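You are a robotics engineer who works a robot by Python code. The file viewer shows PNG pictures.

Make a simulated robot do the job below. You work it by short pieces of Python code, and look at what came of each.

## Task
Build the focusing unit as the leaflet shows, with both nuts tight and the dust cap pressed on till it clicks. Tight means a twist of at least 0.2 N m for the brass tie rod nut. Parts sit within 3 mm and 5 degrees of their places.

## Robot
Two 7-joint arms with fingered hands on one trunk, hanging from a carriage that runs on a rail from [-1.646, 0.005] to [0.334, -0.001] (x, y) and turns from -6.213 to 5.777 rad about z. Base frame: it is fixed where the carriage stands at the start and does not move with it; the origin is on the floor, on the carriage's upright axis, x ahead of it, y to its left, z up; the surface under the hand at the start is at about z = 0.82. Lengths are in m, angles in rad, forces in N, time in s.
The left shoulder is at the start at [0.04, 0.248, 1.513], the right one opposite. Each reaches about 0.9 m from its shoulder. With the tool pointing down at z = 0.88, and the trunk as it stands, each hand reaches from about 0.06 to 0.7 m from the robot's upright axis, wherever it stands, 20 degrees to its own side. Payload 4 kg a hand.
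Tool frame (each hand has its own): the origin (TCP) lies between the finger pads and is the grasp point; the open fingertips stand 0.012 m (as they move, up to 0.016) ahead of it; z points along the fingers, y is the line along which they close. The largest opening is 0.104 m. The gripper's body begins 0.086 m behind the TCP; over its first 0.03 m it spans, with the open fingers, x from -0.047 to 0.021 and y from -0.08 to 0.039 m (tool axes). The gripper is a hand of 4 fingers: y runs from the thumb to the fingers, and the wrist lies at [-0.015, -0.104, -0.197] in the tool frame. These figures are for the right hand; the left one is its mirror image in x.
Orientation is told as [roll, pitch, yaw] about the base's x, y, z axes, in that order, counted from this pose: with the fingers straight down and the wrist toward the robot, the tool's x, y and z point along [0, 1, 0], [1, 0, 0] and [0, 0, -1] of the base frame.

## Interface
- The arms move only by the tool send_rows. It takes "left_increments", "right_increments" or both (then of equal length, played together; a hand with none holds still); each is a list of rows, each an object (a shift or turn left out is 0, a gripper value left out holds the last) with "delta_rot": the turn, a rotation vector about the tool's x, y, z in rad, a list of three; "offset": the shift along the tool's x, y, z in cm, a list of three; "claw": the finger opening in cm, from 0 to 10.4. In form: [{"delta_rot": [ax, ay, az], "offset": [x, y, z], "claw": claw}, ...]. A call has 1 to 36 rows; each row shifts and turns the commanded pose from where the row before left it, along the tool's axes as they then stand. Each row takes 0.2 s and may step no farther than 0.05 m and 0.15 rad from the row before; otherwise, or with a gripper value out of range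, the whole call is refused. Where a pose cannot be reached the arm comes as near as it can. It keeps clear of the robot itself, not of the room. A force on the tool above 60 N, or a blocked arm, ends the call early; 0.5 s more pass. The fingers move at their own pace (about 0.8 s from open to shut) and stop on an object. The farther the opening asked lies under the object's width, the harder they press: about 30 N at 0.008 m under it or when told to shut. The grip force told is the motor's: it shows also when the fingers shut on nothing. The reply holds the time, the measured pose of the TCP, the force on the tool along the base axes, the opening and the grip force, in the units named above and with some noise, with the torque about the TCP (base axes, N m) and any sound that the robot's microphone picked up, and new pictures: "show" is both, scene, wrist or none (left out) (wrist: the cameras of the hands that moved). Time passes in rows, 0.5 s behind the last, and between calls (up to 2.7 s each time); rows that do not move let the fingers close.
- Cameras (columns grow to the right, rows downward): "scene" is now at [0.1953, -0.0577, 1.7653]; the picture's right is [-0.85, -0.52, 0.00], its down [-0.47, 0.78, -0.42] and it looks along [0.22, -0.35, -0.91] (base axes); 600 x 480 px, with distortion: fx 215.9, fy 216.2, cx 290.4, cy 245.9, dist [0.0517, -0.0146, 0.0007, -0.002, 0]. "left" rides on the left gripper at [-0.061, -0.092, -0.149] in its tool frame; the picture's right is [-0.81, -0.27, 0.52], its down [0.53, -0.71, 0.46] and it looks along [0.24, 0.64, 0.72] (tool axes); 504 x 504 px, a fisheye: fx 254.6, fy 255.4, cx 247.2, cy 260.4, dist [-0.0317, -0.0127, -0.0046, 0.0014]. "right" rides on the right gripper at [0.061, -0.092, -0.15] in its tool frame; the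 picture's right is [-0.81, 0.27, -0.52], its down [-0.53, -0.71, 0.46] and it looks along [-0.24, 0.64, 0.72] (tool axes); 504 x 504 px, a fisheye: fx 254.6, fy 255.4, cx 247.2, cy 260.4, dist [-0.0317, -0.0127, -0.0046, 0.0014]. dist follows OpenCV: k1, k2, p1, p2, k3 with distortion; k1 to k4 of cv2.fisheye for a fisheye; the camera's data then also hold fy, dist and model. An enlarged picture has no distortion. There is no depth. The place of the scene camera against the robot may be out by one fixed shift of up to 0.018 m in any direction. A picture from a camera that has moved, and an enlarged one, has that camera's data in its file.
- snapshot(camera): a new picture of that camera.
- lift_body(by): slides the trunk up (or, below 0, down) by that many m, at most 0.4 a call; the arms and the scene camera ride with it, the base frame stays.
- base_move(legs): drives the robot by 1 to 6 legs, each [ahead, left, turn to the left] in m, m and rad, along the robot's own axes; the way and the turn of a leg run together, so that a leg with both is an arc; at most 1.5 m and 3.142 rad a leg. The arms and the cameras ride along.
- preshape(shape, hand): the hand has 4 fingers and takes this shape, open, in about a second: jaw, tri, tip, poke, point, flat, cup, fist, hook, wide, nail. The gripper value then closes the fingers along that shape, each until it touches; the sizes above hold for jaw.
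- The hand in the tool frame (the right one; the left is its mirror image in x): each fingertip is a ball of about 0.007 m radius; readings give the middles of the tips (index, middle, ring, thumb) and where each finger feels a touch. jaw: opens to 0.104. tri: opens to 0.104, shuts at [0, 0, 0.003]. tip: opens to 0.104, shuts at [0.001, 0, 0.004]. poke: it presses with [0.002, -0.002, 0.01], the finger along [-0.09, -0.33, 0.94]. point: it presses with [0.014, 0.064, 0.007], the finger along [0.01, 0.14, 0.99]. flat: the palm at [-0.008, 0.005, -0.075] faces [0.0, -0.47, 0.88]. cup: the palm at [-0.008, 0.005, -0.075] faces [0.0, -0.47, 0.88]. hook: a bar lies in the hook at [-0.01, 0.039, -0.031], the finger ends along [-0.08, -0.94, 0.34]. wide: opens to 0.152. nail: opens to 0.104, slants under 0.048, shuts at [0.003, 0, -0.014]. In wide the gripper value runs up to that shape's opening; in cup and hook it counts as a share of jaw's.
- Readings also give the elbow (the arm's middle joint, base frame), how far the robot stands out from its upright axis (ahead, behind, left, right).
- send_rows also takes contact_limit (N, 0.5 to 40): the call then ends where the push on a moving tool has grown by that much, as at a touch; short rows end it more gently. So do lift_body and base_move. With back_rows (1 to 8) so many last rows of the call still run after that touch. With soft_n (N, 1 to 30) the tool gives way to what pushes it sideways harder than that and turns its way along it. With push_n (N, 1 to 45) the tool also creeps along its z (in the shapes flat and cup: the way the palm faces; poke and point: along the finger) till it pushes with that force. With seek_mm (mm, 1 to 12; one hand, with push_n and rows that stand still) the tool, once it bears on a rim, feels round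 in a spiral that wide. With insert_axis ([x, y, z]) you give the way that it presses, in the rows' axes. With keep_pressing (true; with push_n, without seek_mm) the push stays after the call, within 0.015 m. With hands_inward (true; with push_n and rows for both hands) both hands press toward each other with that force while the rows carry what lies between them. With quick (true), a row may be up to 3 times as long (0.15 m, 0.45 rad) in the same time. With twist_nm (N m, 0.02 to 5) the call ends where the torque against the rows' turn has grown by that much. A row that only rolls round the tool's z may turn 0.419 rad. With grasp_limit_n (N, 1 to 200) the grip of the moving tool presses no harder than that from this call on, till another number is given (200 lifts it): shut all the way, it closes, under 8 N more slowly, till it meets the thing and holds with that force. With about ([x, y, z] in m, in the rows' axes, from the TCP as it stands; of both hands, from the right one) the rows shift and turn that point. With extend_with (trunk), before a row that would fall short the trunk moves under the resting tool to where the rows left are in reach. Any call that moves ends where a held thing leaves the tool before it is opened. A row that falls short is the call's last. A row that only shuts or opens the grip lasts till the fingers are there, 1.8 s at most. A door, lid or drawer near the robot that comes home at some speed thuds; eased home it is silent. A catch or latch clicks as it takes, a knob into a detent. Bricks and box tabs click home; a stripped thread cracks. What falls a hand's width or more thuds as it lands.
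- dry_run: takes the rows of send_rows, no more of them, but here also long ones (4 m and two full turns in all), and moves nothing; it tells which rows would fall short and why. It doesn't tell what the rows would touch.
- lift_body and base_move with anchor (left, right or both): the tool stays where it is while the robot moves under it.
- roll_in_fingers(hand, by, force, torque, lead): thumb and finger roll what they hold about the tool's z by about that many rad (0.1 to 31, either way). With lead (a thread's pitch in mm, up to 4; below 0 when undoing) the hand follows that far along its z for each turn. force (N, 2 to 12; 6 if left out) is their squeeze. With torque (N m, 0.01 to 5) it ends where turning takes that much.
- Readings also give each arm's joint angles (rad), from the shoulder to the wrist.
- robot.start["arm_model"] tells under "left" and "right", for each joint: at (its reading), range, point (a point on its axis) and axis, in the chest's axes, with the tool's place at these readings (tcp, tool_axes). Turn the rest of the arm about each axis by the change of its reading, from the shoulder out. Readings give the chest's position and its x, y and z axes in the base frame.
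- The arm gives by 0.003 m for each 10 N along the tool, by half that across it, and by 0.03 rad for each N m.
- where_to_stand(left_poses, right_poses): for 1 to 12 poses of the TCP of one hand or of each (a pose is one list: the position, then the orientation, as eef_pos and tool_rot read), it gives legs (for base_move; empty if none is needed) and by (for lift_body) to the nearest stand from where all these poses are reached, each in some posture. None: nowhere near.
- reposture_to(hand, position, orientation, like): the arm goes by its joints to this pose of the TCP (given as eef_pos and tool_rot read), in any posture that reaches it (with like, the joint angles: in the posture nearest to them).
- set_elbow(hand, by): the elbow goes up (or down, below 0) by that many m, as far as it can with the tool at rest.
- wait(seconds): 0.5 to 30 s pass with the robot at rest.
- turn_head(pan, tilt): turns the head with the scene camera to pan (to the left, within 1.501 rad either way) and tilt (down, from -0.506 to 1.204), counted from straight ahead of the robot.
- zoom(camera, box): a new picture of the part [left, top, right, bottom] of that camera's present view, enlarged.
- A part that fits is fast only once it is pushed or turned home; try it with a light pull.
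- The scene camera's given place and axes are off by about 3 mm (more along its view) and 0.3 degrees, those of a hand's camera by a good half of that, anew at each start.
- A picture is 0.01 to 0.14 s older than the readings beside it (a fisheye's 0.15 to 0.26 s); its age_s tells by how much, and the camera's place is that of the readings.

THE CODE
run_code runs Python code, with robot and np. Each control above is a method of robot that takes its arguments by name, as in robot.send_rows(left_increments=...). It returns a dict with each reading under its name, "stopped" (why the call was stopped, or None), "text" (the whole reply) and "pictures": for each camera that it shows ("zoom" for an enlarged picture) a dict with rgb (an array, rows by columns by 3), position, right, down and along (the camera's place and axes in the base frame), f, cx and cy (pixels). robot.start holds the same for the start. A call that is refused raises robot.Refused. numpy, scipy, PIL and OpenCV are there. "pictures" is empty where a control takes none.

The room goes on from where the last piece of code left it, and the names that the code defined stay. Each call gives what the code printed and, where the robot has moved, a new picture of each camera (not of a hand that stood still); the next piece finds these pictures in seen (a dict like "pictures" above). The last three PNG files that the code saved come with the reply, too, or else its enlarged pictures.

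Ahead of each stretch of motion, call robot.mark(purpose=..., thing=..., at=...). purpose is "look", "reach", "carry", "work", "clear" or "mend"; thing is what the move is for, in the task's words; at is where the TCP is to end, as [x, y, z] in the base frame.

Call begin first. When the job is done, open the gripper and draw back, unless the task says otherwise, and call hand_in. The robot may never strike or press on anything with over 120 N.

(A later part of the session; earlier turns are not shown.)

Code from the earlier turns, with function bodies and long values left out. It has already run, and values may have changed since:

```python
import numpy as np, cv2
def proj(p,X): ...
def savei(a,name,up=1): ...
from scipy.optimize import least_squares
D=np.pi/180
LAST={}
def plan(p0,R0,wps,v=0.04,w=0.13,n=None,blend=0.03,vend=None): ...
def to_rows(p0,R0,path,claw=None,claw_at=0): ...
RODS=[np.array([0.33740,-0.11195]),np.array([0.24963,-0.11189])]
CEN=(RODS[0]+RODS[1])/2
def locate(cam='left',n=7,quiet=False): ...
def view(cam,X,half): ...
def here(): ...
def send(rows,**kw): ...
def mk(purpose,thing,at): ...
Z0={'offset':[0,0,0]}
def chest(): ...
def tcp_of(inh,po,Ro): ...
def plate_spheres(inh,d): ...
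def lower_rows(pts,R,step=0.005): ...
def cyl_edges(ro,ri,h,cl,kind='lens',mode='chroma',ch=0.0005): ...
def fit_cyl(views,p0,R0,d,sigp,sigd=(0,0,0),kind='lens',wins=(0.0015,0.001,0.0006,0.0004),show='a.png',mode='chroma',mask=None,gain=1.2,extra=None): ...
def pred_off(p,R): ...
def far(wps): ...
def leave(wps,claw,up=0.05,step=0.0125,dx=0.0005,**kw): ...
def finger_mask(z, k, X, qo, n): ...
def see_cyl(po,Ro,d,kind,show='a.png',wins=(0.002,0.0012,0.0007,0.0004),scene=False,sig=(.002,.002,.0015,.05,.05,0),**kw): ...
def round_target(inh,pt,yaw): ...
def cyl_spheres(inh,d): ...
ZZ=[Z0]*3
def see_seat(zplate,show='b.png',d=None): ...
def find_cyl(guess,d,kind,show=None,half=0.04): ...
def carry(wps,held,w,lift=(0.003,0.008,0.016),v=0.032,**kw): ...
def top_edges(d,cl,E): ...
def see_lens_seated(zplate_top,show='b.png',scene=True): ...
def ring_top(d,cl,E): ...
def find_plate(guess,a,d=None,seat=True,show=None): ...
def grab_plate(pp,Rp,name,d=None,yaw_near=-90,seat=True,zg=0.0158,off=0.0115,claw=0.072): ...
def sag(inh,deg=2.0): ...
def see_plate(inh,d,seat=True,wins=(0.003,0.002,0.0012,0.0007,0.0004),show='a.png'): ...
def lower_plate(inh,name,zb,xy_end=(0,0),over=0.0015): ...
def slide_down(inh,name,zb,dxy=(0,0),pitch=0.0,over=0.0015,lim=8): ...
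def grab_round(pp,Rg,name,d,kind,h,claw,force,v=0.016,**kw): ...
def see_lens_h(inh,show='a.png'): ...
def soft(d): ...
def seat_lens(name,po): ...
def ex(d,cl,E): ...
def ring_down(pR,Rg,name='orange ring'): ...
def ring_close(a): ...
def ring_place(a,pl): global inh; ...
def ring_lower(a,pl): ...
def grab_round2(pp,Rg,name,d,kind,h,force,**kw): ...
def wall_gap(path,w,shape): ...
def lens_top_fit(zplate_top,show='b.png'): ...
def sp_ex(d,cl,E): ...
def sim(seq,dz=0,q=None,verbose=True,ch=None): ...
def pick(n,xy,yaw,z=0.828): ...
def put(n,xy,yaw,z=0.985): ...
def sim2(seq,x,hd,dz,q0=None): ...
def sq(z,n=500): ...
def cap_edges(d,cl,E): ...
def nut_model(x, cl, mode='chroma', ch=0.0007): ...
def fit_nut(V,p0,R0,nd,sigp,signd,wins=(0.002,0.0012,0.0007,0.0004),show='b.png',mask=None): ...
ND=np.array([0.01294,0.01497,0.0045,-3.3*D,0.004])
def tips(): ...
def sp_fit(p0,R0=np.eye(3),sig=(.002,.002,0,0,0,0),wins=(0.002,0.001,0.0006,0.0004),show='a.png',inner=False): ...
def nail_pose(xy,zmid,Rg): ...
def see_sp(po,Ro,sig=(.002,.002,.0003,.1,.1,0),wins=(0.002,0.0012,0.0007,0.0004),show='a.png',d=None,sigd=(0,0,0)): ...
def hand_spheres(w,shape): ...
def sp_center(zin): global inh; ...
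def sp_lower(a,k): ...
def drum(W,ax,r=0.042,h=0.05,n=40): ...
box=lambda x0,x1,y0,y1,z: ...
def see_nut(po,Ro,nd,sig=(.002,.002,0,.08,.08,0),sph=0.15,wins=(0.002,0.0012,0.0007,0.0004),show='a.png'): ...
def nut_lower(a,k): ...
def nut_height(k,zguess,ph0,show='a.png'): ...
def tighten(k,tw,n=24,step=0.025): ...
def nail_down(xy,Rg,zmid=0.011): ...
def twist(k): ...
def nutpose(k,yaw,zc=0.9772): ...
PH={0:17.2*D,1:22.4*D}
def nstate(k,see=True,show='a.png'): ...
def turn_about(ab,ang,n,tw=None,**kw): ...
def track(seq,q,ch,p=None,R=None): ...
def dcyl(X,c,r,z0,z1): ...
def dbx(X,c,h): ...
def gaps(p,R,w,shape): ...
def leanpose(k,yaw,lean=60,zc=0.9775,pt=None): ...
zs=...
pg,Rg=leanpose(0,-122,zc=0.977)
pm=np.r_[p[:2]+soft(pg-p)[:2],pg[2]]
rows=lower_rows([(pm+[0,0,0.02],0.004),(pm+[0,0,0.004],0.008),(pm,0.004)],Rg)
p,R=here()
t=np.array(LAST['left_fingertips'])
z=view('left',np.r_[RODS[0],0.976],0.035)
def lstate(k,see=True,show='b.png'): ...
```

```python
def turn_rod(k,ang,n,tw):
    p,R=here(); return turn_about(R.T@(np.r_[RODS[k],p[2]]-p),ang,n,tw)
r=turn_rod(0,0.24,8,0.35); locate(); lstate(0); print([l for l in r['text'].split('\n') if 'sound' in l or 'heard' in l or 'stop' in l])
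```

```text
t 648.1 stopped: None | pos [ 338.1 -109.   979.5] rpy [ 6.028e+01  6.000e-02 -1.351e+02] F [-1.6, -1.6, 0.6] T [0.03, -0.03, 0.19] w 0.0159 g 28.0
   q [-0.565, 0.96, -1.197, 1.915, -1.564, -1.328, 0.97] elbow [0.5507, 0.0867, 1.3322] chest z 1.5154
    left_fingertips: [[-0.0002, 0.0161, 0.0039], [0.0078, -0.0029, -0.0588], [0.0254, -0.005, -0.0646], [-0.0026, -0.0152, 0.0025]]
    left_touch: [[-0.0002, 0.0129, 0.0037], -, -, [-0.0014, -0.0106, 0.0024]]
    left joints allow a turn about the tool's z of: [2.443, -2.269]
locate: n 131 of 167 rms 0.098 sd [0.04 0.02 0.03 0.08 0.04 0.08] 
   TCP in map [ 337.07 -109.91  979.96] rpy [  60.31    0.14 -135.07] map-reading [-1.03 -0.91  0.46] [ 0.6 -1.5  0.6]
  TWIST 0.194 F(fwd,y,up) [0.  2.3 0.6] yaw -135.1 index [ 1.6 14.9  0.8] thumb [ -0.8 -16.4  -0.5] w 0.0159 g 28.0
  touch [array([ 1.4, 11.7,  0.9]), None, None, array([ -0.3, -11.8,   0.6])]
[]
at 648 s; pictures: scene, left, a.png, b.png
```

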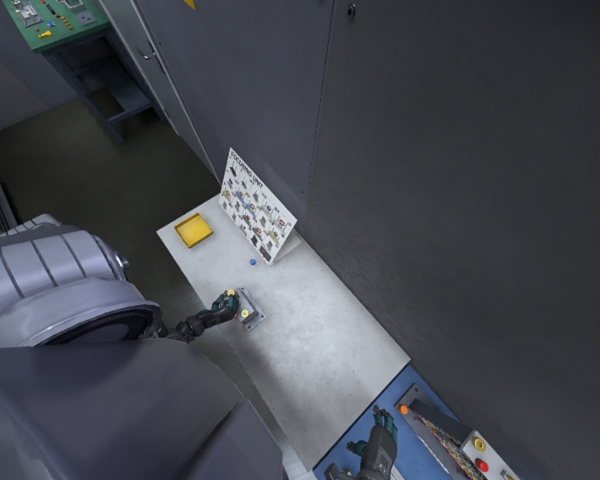

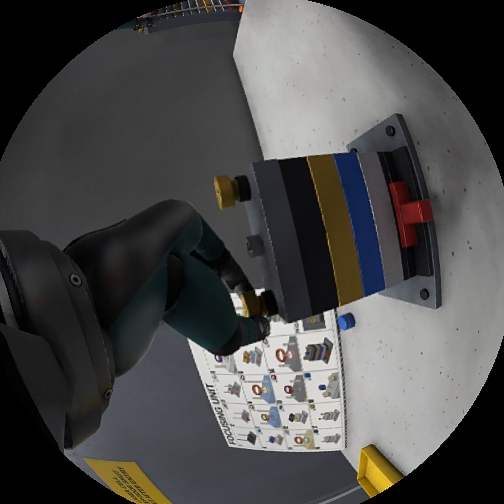

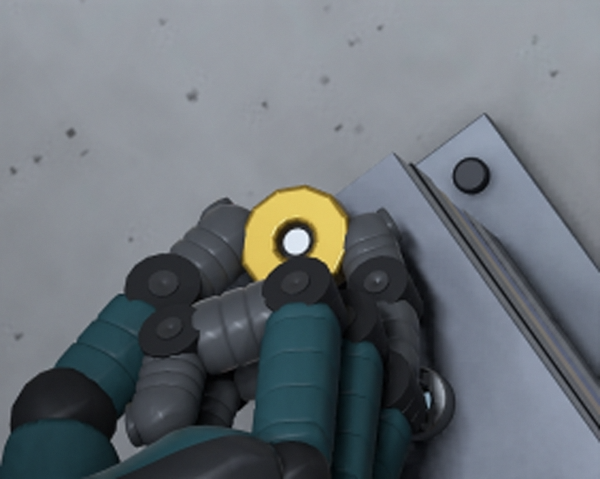

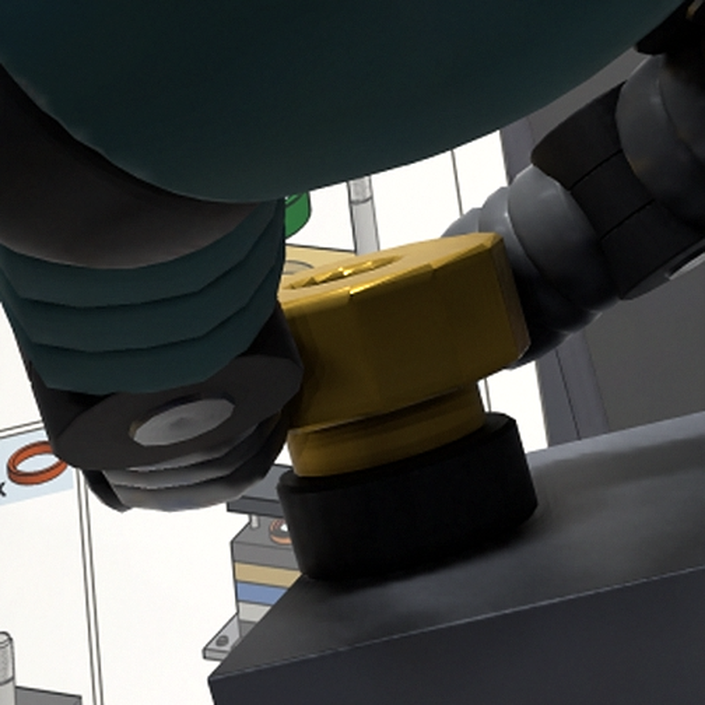

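```python
from scipy.ndimage import map_coordinates
def nut_phase(k,ph0,show=None,az=None):
    z=view('scene',np.r_[RODS[k],0.9815],0.035); im=np.asarray(z['rgb']).astype(float); ye=(im[...,0]+im[...,1])/2-im[...,2]
    th=np.arange(0,360,2.0)*D; rr=np.arange(0.009,0.0165,0.00005); out=[]
    for t in th:
        X=np.c_[RODS[k][0]+rr*np.cos(t),RODS[k][1]+rr*np.sin(t),np.full(len(rr),0.9817)]; uv=proj(z,X); v=map_coordinates(ye,[uv[:,1],uv[:,0]],order=1)
        i=np.where(v>25)[0]
        if len(i)<10 or i[-1]>len(rr)-8 or v[:10].mean()<30: out.append(np.nan); continue
        j=i[-1]; lv=0.5*(v[max(0,j-12):j-5].mean()+v[j+3:j+8].mean()); jj=np.where(v[:j+8]>lv)[0][-1]; out.append(rr[jj]+0.00005*(v[jj]-lv)/(v[jj]-v[jj+1]+1e-9))
    out=np.array(out); ok=np.isfinite(out)
    if az is not None: ok&=np.cos(th-az*D)>0.35
    def res(x): 
        a=(th[ok]-x[0])%(np.pi/6)-np.pi/12; return (x[1]/np.cos(a)+x[2]*np.cos(th[ok])+x[3]*np.sin(th[ok])-out[ok]*1000)
    best=min((least_squares(res,[ph0+d*D,12.5,0,0],loss='soft_l1',f_scale=0.05) for d in (-10,0,10)),key=lambda s:s.cost)
    ph=(best.x[0]-ph0+np.pi/12)%(np.pi/6)-np.pi/12+ph0
    print('phase',round(ph/D,1),'n',ok.sum(),'x',np.round(best.x[1:],2),'rms',round(np.median(np.abs(best.fun)),3))
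    if show: savei(z['rgb'],show)
    return ph
nut_phase(0,17.2*D,'a.png',az=-45); nut_phase(0,17.2*D,az=-45); nut_phase(1,22.4*D,'b.png')
a,b,nd=see_nut(np.r_[RODS[0],0.9673],np.eye(3),np.r_[ND[:3],17.2*D,ND[4]],sig=(.0005,.0005,.001,0.005,0.005,0),sph=0.2,wins=(0.0012,0.0007,0.0004),show='c.png')
```

```text
phase 17.1 n 70 x [12.46 -0.45  0.52] rms 0.042
phase 17.1 n 70 x [12.46 -0.45  0.51] rms 0.041
phase 23.3 n 180 x [12.43 -0.39  0.46] rms 0.065
fit: n 24 median mm 0.06 inl 0.92
nut [ 335.26 -112.12  967.42] tilt [ 2.84 -0.39] sd [0.18 0.6  0.08 4.94 7.75] dims [12.94 14.97  4.5 ] phase -3.4
at 648 s; pictures: a.png, b.png, c.png
```

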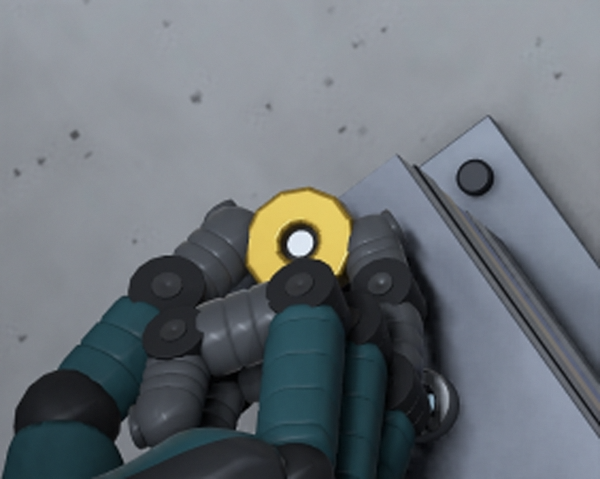

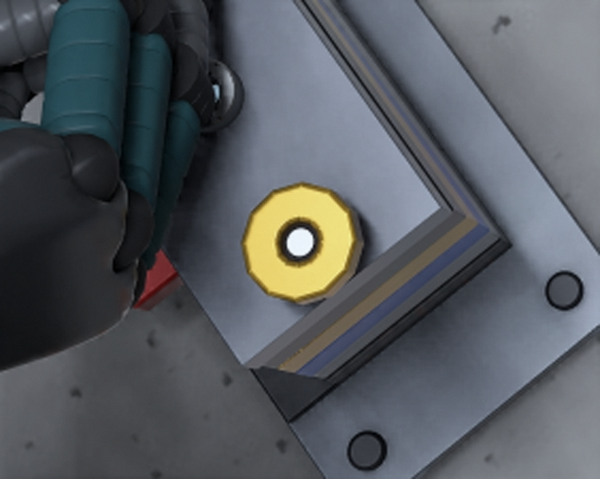

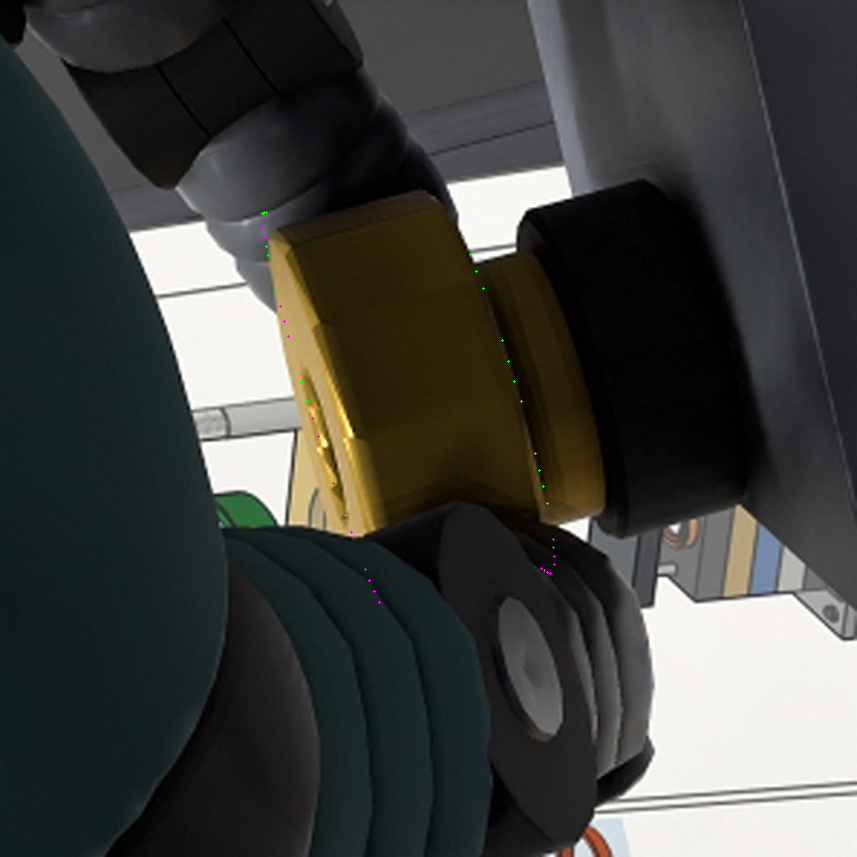

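```python
r=turn_rod(0,0.2,8,0.10); locate(); lstate(0); nut_phase(0,17.1*D,az=-50); print([l for l in r['text'].split('\n') if 'sound' in l or 'heard' in l or 'stop' in l])
```

```text
t 650.4 stopped: None | pos [ 338.4 -108.8  979.3] rpy [  60.05   -0.23 -146.96] F [0.5, 0.1, -0.1] T [0.0, -0.02, 0.22] w 0.0158 g 27.9
   q [-0.536, 1.058, -1.241, 1.904, -1.676, -1.216, 1.03] elbow [0.5691, 0.0688, 1.35] chest z 1.5154
    left_fingertips: [[-0.0007, 0.0173, 0.0038], [0.0078, -0.0029, -0.0588], [0.0254, -0.005, -0.0646], [-0.0009, -0.015, 0.0025]]
    left_touch: [[-0.0002, 0.0134, 0.0039], -, -, [-0.0019, -0.0104, 0.0026]]
    left joints allow a turn about the tool's z of: [3.491, -2.269]
locate: n 108 of 149 rms 0.116 sd [0.04 0.04 0.03 0.1  0.06 0.09] 
   TCP in map [ 337.27 -109.66  979.66] rpy [  60.13   -0.15 -146.81] map-reading [-1.13 -0.86  0.36] [-0.4 -2.   2.6]
  TWIST 0.219 F(fwd,y,up) [ 0.2 -0.5 -0.1] yaw -146.8 index [ 1.  16.2  0.2] thumb [ -0.3 -16.1   0.6] w 0.0158 g 27.9
  touch [array([ 1.3, 12.3,  0.6]), None, None, array([ -0.7, -11.5,  -0.3])]
phase 6.5 n 69 x [12.53 -0.7   0.39] rms 0.047
[]
at 650 s; pictures: scene, left, a.png, b.png
```

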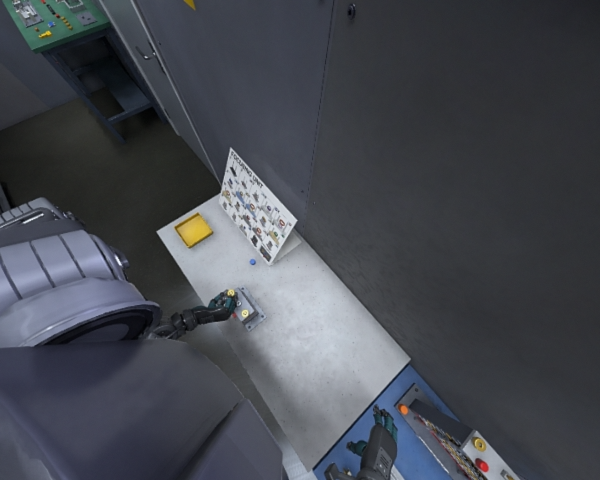

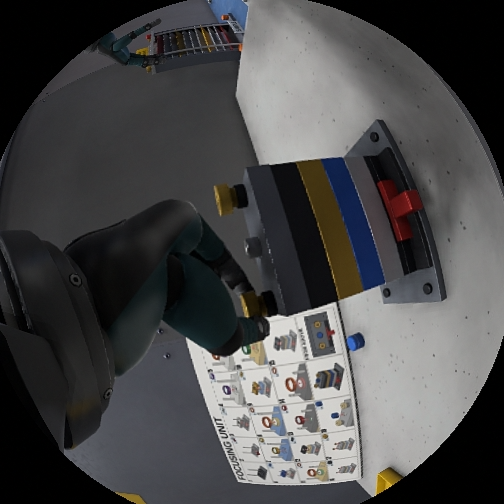

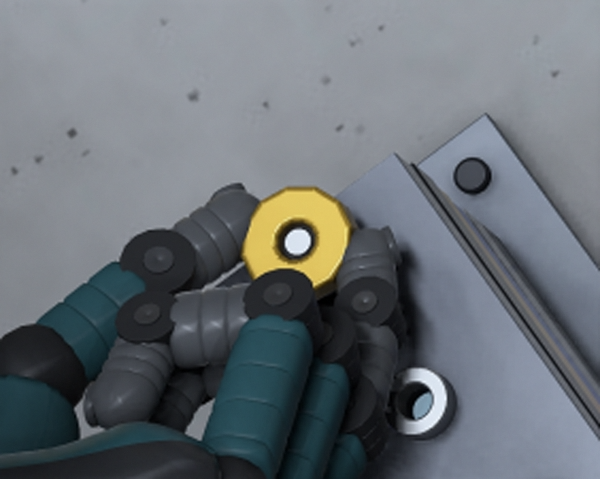

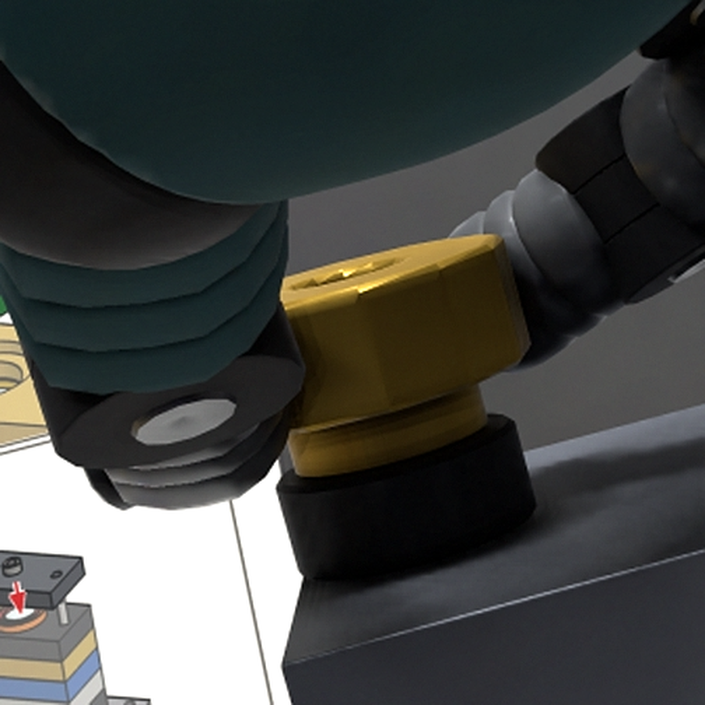

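```python
p,R=here(); ab=R.T@(np.r_[RODS[0],p[2]]-p); ax=R.T@[0,0,-1]
print(robot.dry_run(left_increments=[{'delta_rot':list(ax*0.04)}]*16)['text'].split('\n')[0])
r=turn_rod(0,0.42,12,0.10); locate(); lstate(0); PH[0]=nut_phase(0,(6.5-22)*D,az=-70); print([l for l in r['text'].split('\n') if 'sound' in l or 'heard' in l or 'stop' in l])
```

```text
every row is in reach
t 653.8 stopped: stopped in row 10 (left hand): the torque grew by the amount asked; the commanded pose is now the measured one | pos [ 338.  -109.6  979.2] rpy [  60.33   -0.29 -164.32] F [0.6, 0.7, -0.7] T [0.02, 0.02, 0.29] w 0.0158 g 28.2
   q [-0.466, 1.185, -1.297, 1.88, -1.885, -1.056, 1.145] elbow [0.5926, 0.0486, 1.3784] chest z 1.5154
    left_fingertips: [[0.0, 0.016, 0.0049], [0.0078, -0.0029, -0.0588], [0.0254, -0.005, -0.0646], [-0.0007, -0.016, 0.0014]]
    left_touch: [[-0.0013, 0.0138, 0.0039], -, -, [-0.0002, -0.0103, 0.0031]]
    left joints allow a turn about the tool's z of: [3.665, -2.269]
    stopped in row 10 (left hand): the torque grew by the amount asked; the commanded pose is now the measured one
locate: n 129 of 163 rms 0.123 sd [0.04 0.04 0.04 0.13 0.06 0.1 ] 
   TCP in map [ 337.97 -109.92  979.51] rpy [  60.28   -0.23 -164.2 ] map-reading [-0.03 -0.32  0.31] [ 1.2 -0.8  2.2]
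  TWIST 0.289 F(fwd,y,up) [-0.5 -0.8 -0.7] yaw -164.2 index [ 2.5 14.9  0.1] thumb [ -0.9 -17.1   1.1] w 0.0158 g 28.2
  touch [array([ 0.9, 12.7, -0.5]), None, None, array([  0.8, -11.4,   0.8])]
phase -8.8 n 69 x [12.62 -0.67  0.47] rms 0.04
['stopped in row 10 (left hand): the torque grew by the amount asked; the commanded pose is now the measured one']
at 654 s; pictures: scene, left, a.png, b.png
```

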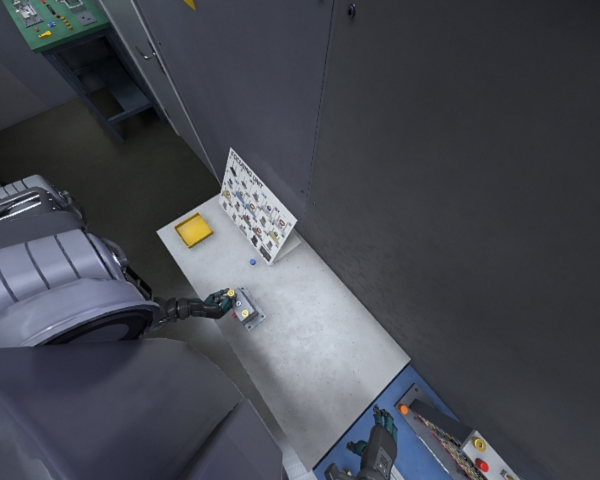

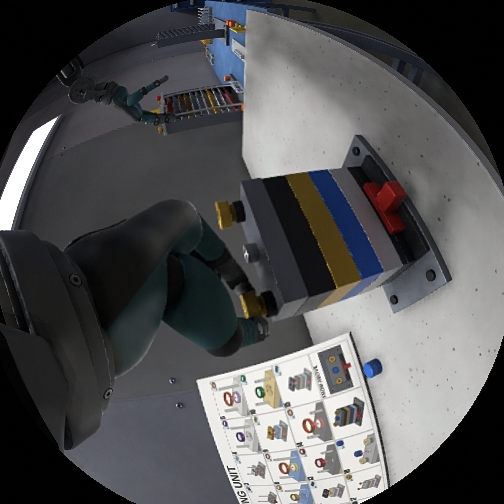

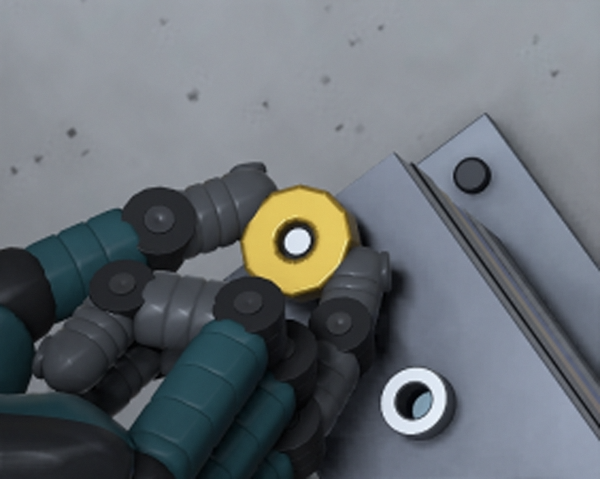

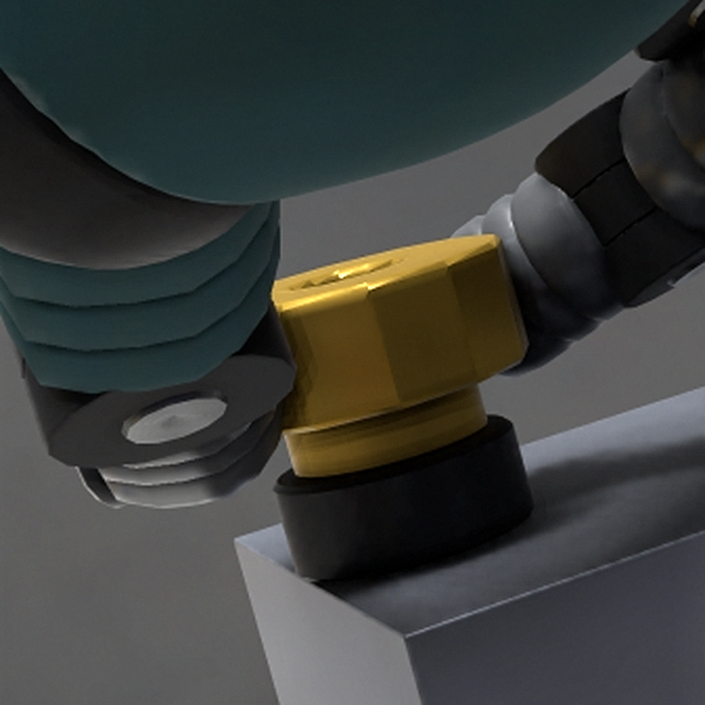

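```python
PT=np.array([-0.0003,-0.0005,0.0031])
pg,Rg=leanpose(1,-112,zc=0.9768)
p,R=here(); hov=pg+[0,0,0.02]
first=[(p+[0,0,h],R) for h in (0.004,0.012)]
path=first+plan(first[-1][0],R,[(p+[-0.008,0,0.028],R),(pg+[0.008,0,0.028],Rg),(hov,Rg)],v=0.022,w=0.13,blend=0.02)
print(len(path)); 
print([min(v[0] for v in gaps(a,b,0.036,'tip').values()) for a,b in path])
rows=[{'claw':3.6}]+to_rows(p,R,path)+ZZ
print(robot.dry_run(left_increments=rows)['text'])
mk('reach','brass tie rod nut (right)',pg)
r=send(rows); locate(); p,R=here(); print('to go',np.round((pg-p)*1000,2)); print(LAST['left_torque'])
nut_phase(0,PH[0])
```

```text
12
[4, 6, 12, 17, 17, 18, 22, 20, 18, 18, 15, 12]
every row is in reach
left fingertips at the last pose, as now bent (base frame): [[0.244, -0.126, 0.996], [0.204, -0.089, 1.035], [0.208, -0.088, 1.052], [0.254, -0.095, 0.996]]
t 657.7 stopped: None | pos [ 245.8 -110.2  997.4] rpy [  60.05   -0.34 -112.7 ] F [0.5, 0.2, 0.5] T [0.03, 0.01, 0.01] w 0.0399 g 0.0
   q [-0.6, 0.536, -1.134, 1.881, -1.504, -1.557, 0.75] elbow [0.4396, 0.1317, 1.2664] chest z 1.5154
    left_mean force: [-0.32, 0.02, -0.33]
    left_fingertips: [[-0.0005, 0.0263, 0.0039], [0.0096, -0.0046, -0.0474], [0.025, -0.0073, -0.0561], [0.0001, -0.0256, 0.0014]]
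    left joints allow a turn about the tool's z of: [2.618, -1.571]
locate: n 151 of 200 rms 0.067 sd [0.04 0.03 0.03 0.06 0.06 0.08] 
   TCP in map [ 246.81 -110.72  998.46] rpy [  60.08   -0.22 -112.6 ] map-reading [ 1.01 -0.52  1.06] [ 1.8 -1.4  1.8]
to go [  0.29  -0.69 -19.85]
[0.03, 0.01, 0.01]
phase -5.5 n 180 x [12.48 -0.54  0.23] rms 0.051
at 658 s; pictures: scene, left, 2348_zoom.png, 2349_zoom.png, 2350_zoom.png
```

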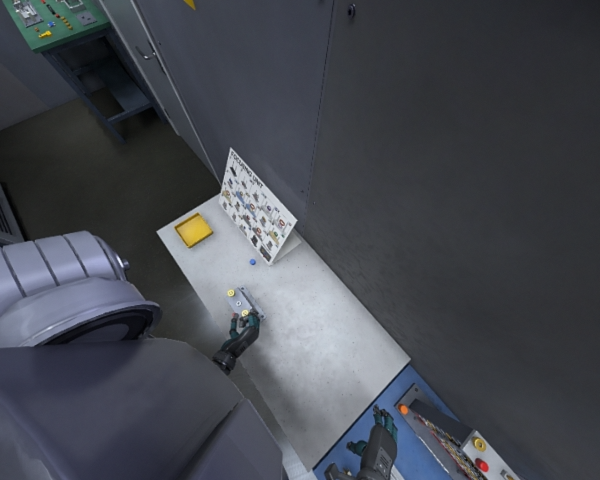

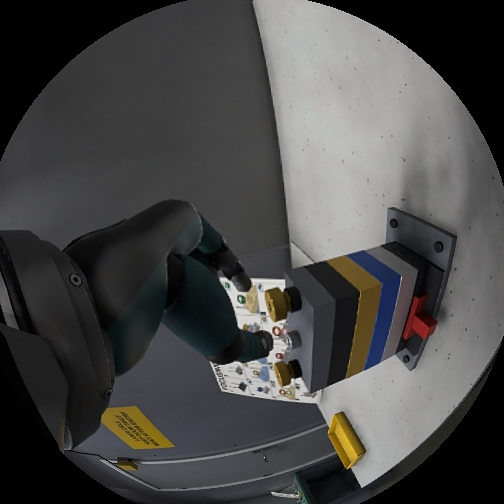

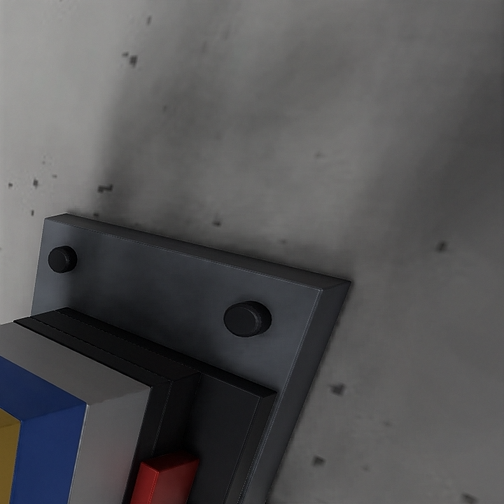

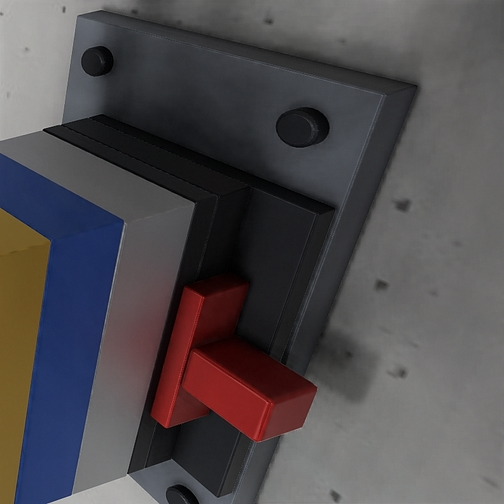

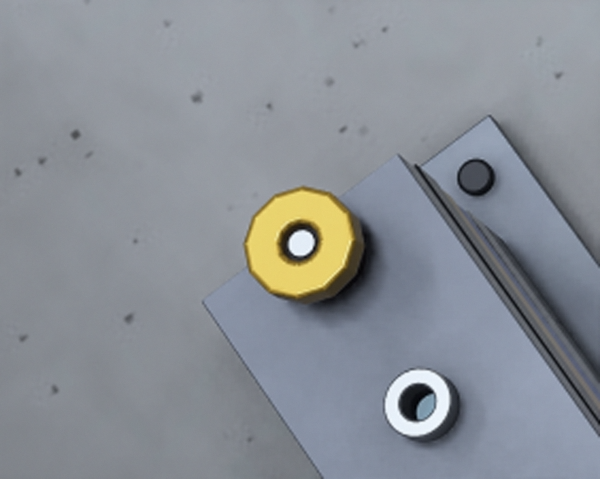

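```python
p,R=here(); pm=np.r_[p[:2]+soft(pg-p)[:2],pg[2]]
r=send(lower_rows([(pm+[0,0,0.004],0.008),(pm,0.004)],Rg)+ZZ); locate(); lstate(1); print(LAST['left_torque']); PH[1]=nut_phase(1,23*D,az=-30)
```

```text
t 659.2 stopped: None | pos [ 247.6 -110.3  978.2] rpy [  59.76    0.29 -111.9 ] F [0.2, -0.2, -0.5] T [-0.01, -0.02, 0.02] w 0.0399 g 0.1
   q [-0.585, 0.508, -1.122, 1.82, -1.484, -1.543, 0.782] elbow [0.435, 0.1325, 1.2611] chest z 1.5154
    left_mean force: [-0.07, 0.16, 0.17]
    left_fingertips: [[-0.0005, 0.0263, 0.0039], [0.0096, -0.0046, -0.0474], [0.025, -0.0073, -0.0561], [0.0001, -0.0256, 0.0014]]
    left joints allow a turn about the tool's z of: [2.094, -1.571]
locate: n 136 of 179 rms 0.079 sd [0.04 0.03 0.03 0.07 0.06 0.08] 
   TCP in map [ 247.43 -110.98  979.61] rpy [  59.7     0.42 -111.85] map-reading [-0.17 -0.68  1.41] [2.5 0.2 0.8]
  TWIST 0.02 F(fwd,y,up) [ 0.3  0.1 -0.5] yaw -111.9 index [ 0.7 26.3  0. ] thumb [ -1.1 -25.6   2.2] w 0.0399 g 0.1
[-0.01, -0.02, 0.02]
phase 23.4 n 69 x [12.43 -0.35  0.34] rms 0.033
at 659 s; pictures: scene, left, a.png, b.png
```

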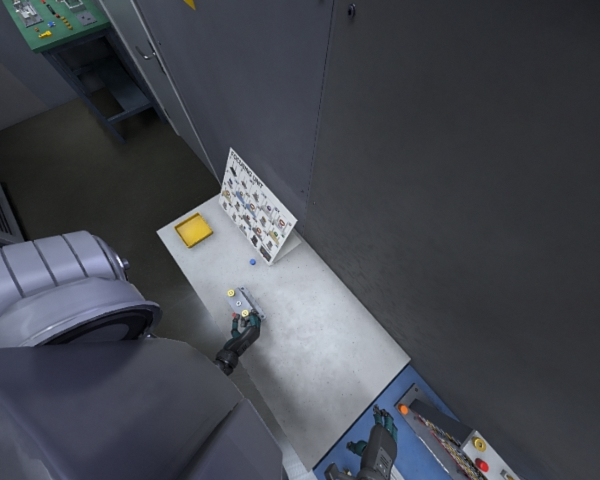

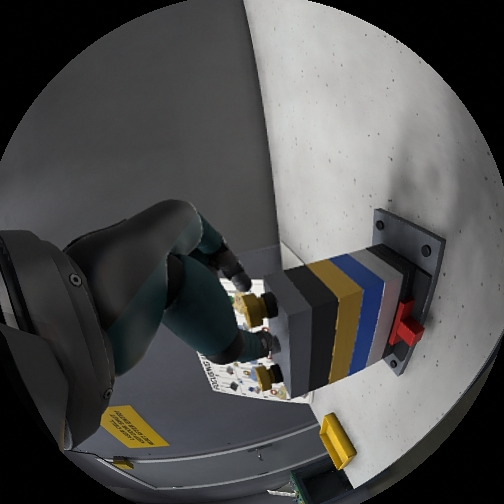

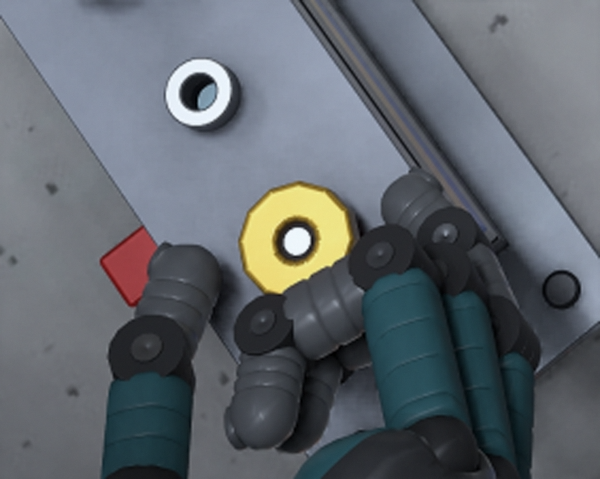

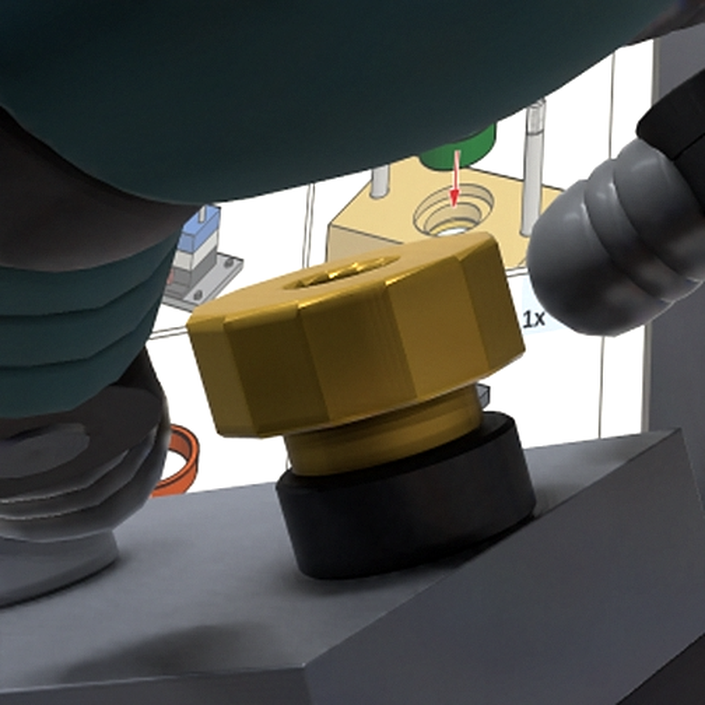

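```python
mk('work','brass tie rod nut (right)',pg)
r=send([{'claw':0.0},Z0],grasp_limit_n=10); lstate(1,False)
r=send([{'claw':0.0},Z0],grasp_limit_n=28); locate(); lstate(1); PH[1]=nut_phase(1,23*D,az=-30)
```

```text
t 660.7 stopped: None | pos [ 247.8 -110.5  978.3] rpy [  59.76    0.29 -111.9 ] F [0.4, -1.1, 0.1] T [-0.02, 0.02, 0.08] w 0.0229 g 10.1
   q [-0.585, 0.508, -1.121, 1.82, -1.484, -1.543, 0.782] elbow [0.4331, 0.129, 1.26] chest z 1.5154
    left_mean force: [0.07, 0.02, -0.02]
    left_fingertips: [[-0.0019, 0.0173, 0.0047], [0.0092, -0.0045, -0.0504], [0.0249, -0.006, -0.0591], [-0.0002, -0.0193, 0.0032]]
    left_touch: [[-0.0013, 0.0129, 0.0026], -, -, [0.0002, -0.0138, 0.0026]]
    left joints allow a turn about the tool's z of: [2.094, -1.571]
  TWIST 0.082 F(fwd,y,up) [0.8 0.9 0.1] yaw -111.9 index [ 1.  17.4 -1.4] thumb [  0.5 -19.2   1.1] w 0.0229 g 10.1
  touch [array([-0.5, 13. ,  0.2]), None, None, array([  0.2, -13.7,   1.7])]
t 661.6 stopped: None | pos [ 248.2 -109.5  978.3] rpy [  59.76    0.46 -111.73] F [1.9, 1.3, 0.9] T [0.02, -0.03, 0.12] w 0.019 g 27.9
   q [-0.586, 0.508, -1.121, 1.82, -1.482, -1.545, 0.782] elbow [0.4331, 0.1311, 1.2599] chest z 1.5154
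    left_mean force: [1.01, 0.18, 0.24]
    left_fingertips: [[0.0007, 0.0176, 0.0039], [0.0094, -0.0027, -0.0585], [0.0247, -0.005, -0.065], [-0.0016, -0.0169, 0.0019]]
    left_touch: [[-0.0008, 0.0133, 0.0024], -, -, [0.001, -0.013, 0.0031]]
    left joints allow a turn about the tool's z of: [2.094, -1.571]
locate: n 144 of 188 rms 0.07 sd [0.04 0.03 0.03 0.07 0.06 0.08] 
   TCP in map [ 248.49 -110.68  979.6 ] rpy [  59.74    0.47 -111.68] map-reading [ 0.29 -1.18  1.3 ] [0.4 0.2 0.8]
  TWIST 0.116 F(fwd,y,up) [ 1.3 -1.9  0.9] yaw -111.7 index [ 2.2 16.9  1.1] thumb [ -0.7 -17.6   0.4] w 0.019 g 27.9
  touch [array([ 0.2, 12.6,  0.6]), None, None, array([  1.7, -13.7,   2. ])]
phase 22.8 n 69 x [12.4  -0.69  0.27] rms 0.037
at 662 s; pictures: scene, left, a.png, b.png
```

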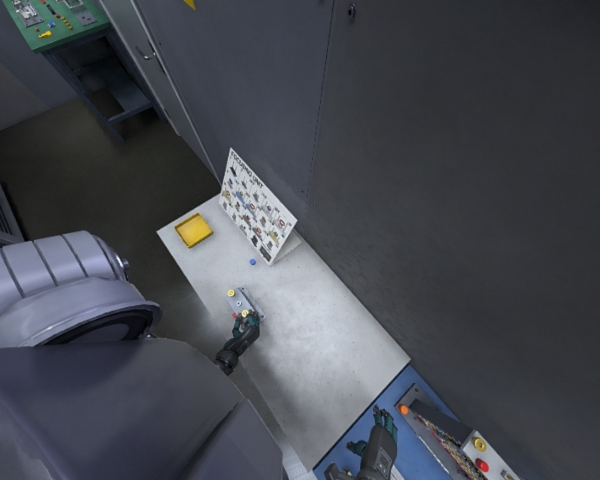

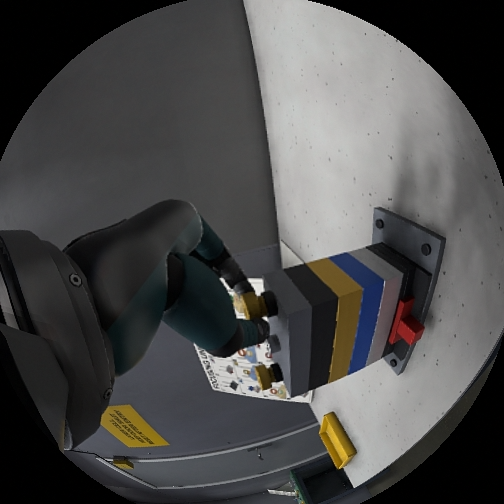

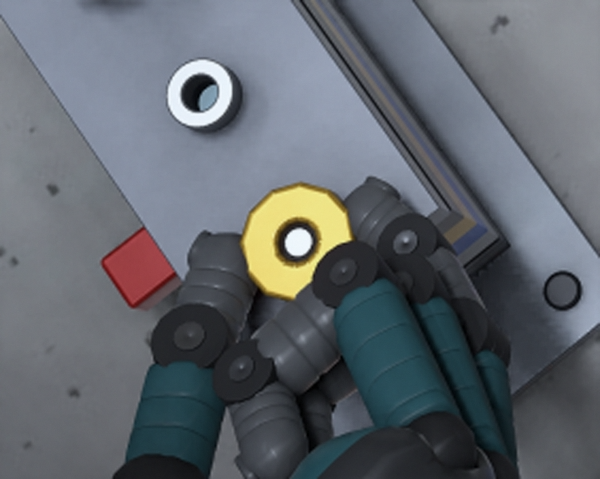

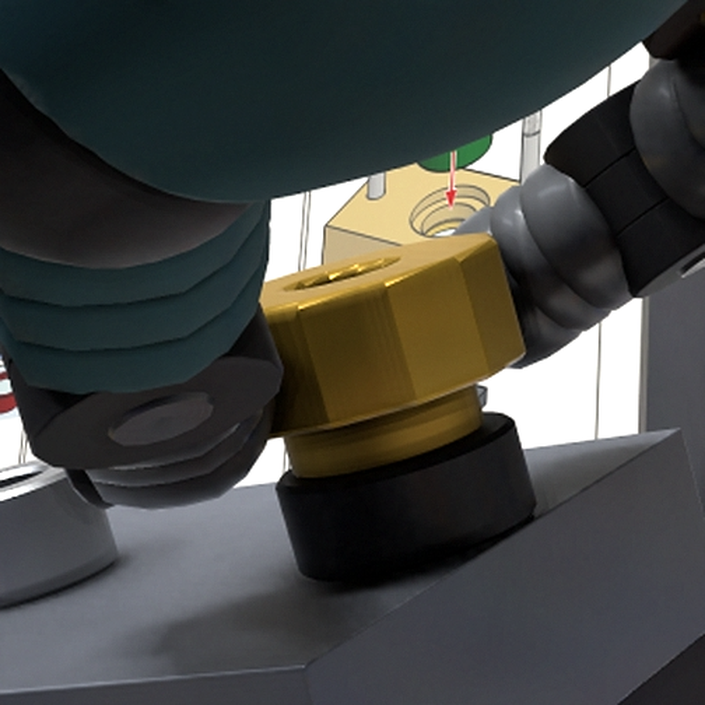

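```python
r=turn_rod(1,0.45,13,0.19); locate(); lstate(1); PH[1]=nut_phase(1,(23-13)*D,az=-45); print([l for l in r['text'].split('\n') if 'sound' in l or 'heard' in l or 'stop' in l])
```

```text
t 665.7 stopped: None | pos [ 254.8 -116.   977.3] rpy [  60.62    0.4  -136.88] F [10.9, -8.7, -0.4] T [-0.03, 0.04, 0.08] w 0.0163 g 27.7
   q [-0.539, 0.761, -1.225, 1.878, -1.588, -1.295, 0.794] elbow [0.5029, 0.1011, 1.2926] chest z 1.5157
    left_fingertips: [[-0.0011, 0.0115, 0.0023], [0.0086, -0.0019, -0.0588], [0.0247, -0.005, -0.065], [-0.0002, -0.0145, 0.0018]]
    left_touch: [[-0.0015, 0.0125, -0.0019], -, -, [-0.0009, -0.0103, -0.0014]]
    left joints allow a turn about the tool's z of: [3.491, -2.269]
locate: n 86 of 115 rms 0.099 sd [0.07 0.06 0.07 0.12 0.1  0.16] 
   TCP in map [ 255.57 -117.64  978.62] rpy [  60.63    0.41 -136.71] map-reading [ 0.77 -1.64  1.32] [-0.1 -0.3  2.9]
  TWIST 0.091 F(fwd,y,up) [13.8 -2.  -0.4] yaw -136.7 index [ 9.7 11.1 -0.6] thumb [  9.7 -14.9   0.7] w 0.0163 g 27.7
  touch [array([ 5.9, 12.1,  1.2]), None, None, array([  6.6, -10.7,   1.6])]
phase 5.1 n 70 x [11.11 -1.59  0.84] rms 0.086
[]
at 666 s; pictures: scene, left, a.png, b.png
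```

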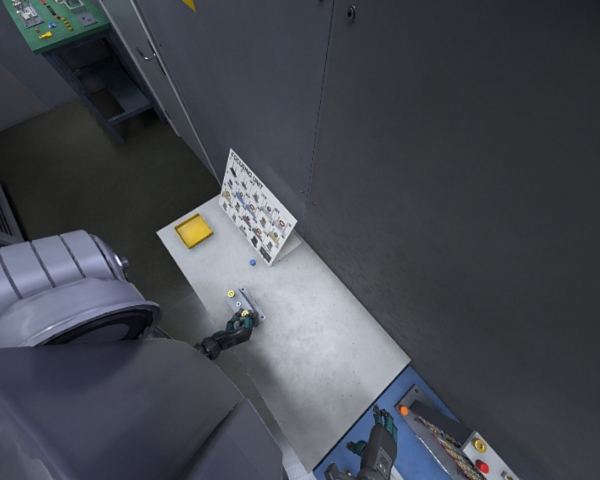

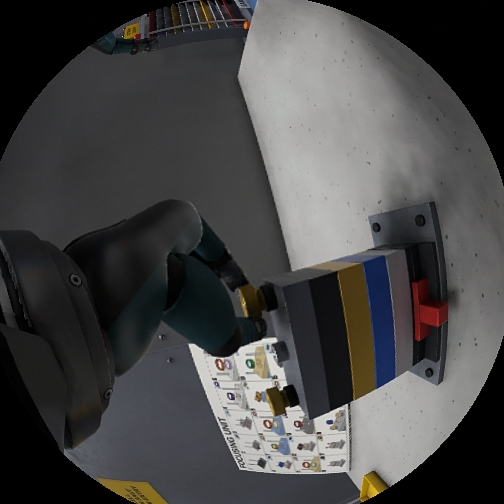

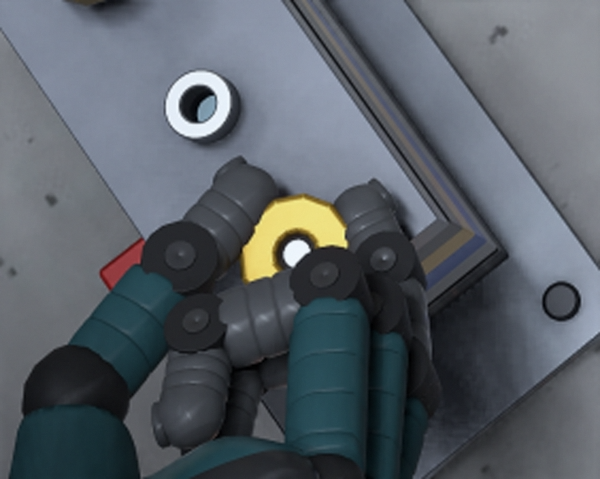

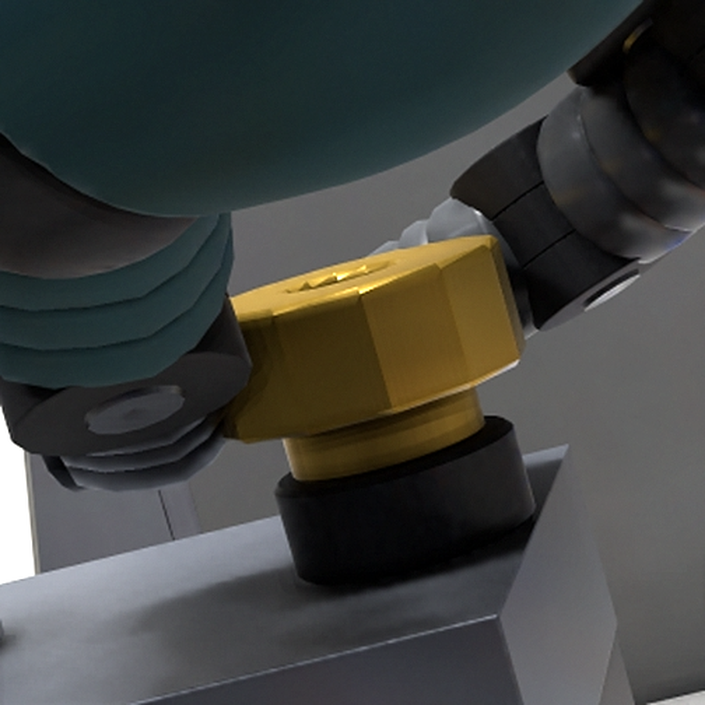

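```python
def nut_phase(k,ph0,show=None,az=None,off=(0,0),cmin=0.35):
    z=view('scene',np.r_[RODS[k],0.9815],0.035); im=np.asarray(z['rgb']).astype(float); ye=(im[...,0]+im[...,1])/2-im[...,2]
    th=np.arange(0,360,2.0)*D; rr=np.arange(0.009,0.0165,0.00005); c=RODS[k][:2]+np.array(off)/1000
    for it in range(3):
        out=[]
        for t in th:
            X=np.c_[c[0]+rr*np.cos(t),c[1]+rr*np.sin(t),np.full(len(rr),0.9817)]; uv=proj(z,X); v=map_coordinates(ye,[uv[:,1],uv[:,0]],order=1)
            i=np.where(v>25)[0]
            if len(i)<10 or i[-1]>len(rr)-8 or v[:10].mean()<30: out.append(np.nan); continue
            j=i[-1]; lv=0.5*(v[max(0,j-12):j-5].mean()+v[j+3:j+8].mean()); jj=np.where(v[:j+8]>lv)[0][-1]; out.append(rr[jj]+0.00005*(v[jj]-lv)/(v[jj]-v[jj+1]+1e-9))
        out=np.array(out); ok=np.isfinite(out)
        if az is not None: ok&=np.cos(th-az*D)>cmin
        def res(x): 
            a=(th[ok]-x[0])%(np.pi/6)-np.pi/12; return np.r_[x[1]/np.cos(a)+x[2]*np.cos(th[ok])+x[3]*np.sin(th[ok])-out[ok]*1000,(x[1]-12.47)*1.0]
        best=min((least_squares(res,[ph0+d*D,12.5,0,0],loss='soft_l1',f_scale=0.05) for d in (-10,0,10)),key=lambda s:s.cost)
        c=c+best.x[2:4]/1000
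    ph=(best.x[0]-ph0+np.pi/12)%(np.pi/6)-np.pi/12+ph0
    print('phase',round(ph/D,1),'n',ok.sum(),'r',round(best.x[1],2),'centre off',np.round((c-RODS[k][:2])*1000,2),'rms',round(np.median(np.abs(best.fun)),3))
    if show: savei(z['rgb'],show,2)
    return ph
nut_phase(1,15*D,'a.png',az=-35,off=(-2.3,1.5),cmin=0.7); nut_phase(0,-5*D,off=(-2,1.5)); nut_phase(1,15*D,az=-35,off=(-2.3,1.5),cmin=0.7)
```

```text
phase 17.4 n 46 r 12.32 centre off [-2.44  1.81] rms 0.042
phase -5.8 n 180 r 12.47 centre off [-2.8   1.75] rms 0.054
phase 17.3 n 46 r 12.27 centre off [-2.4   1.77] rms 0.046
at 666 s; pictures: a.png
```

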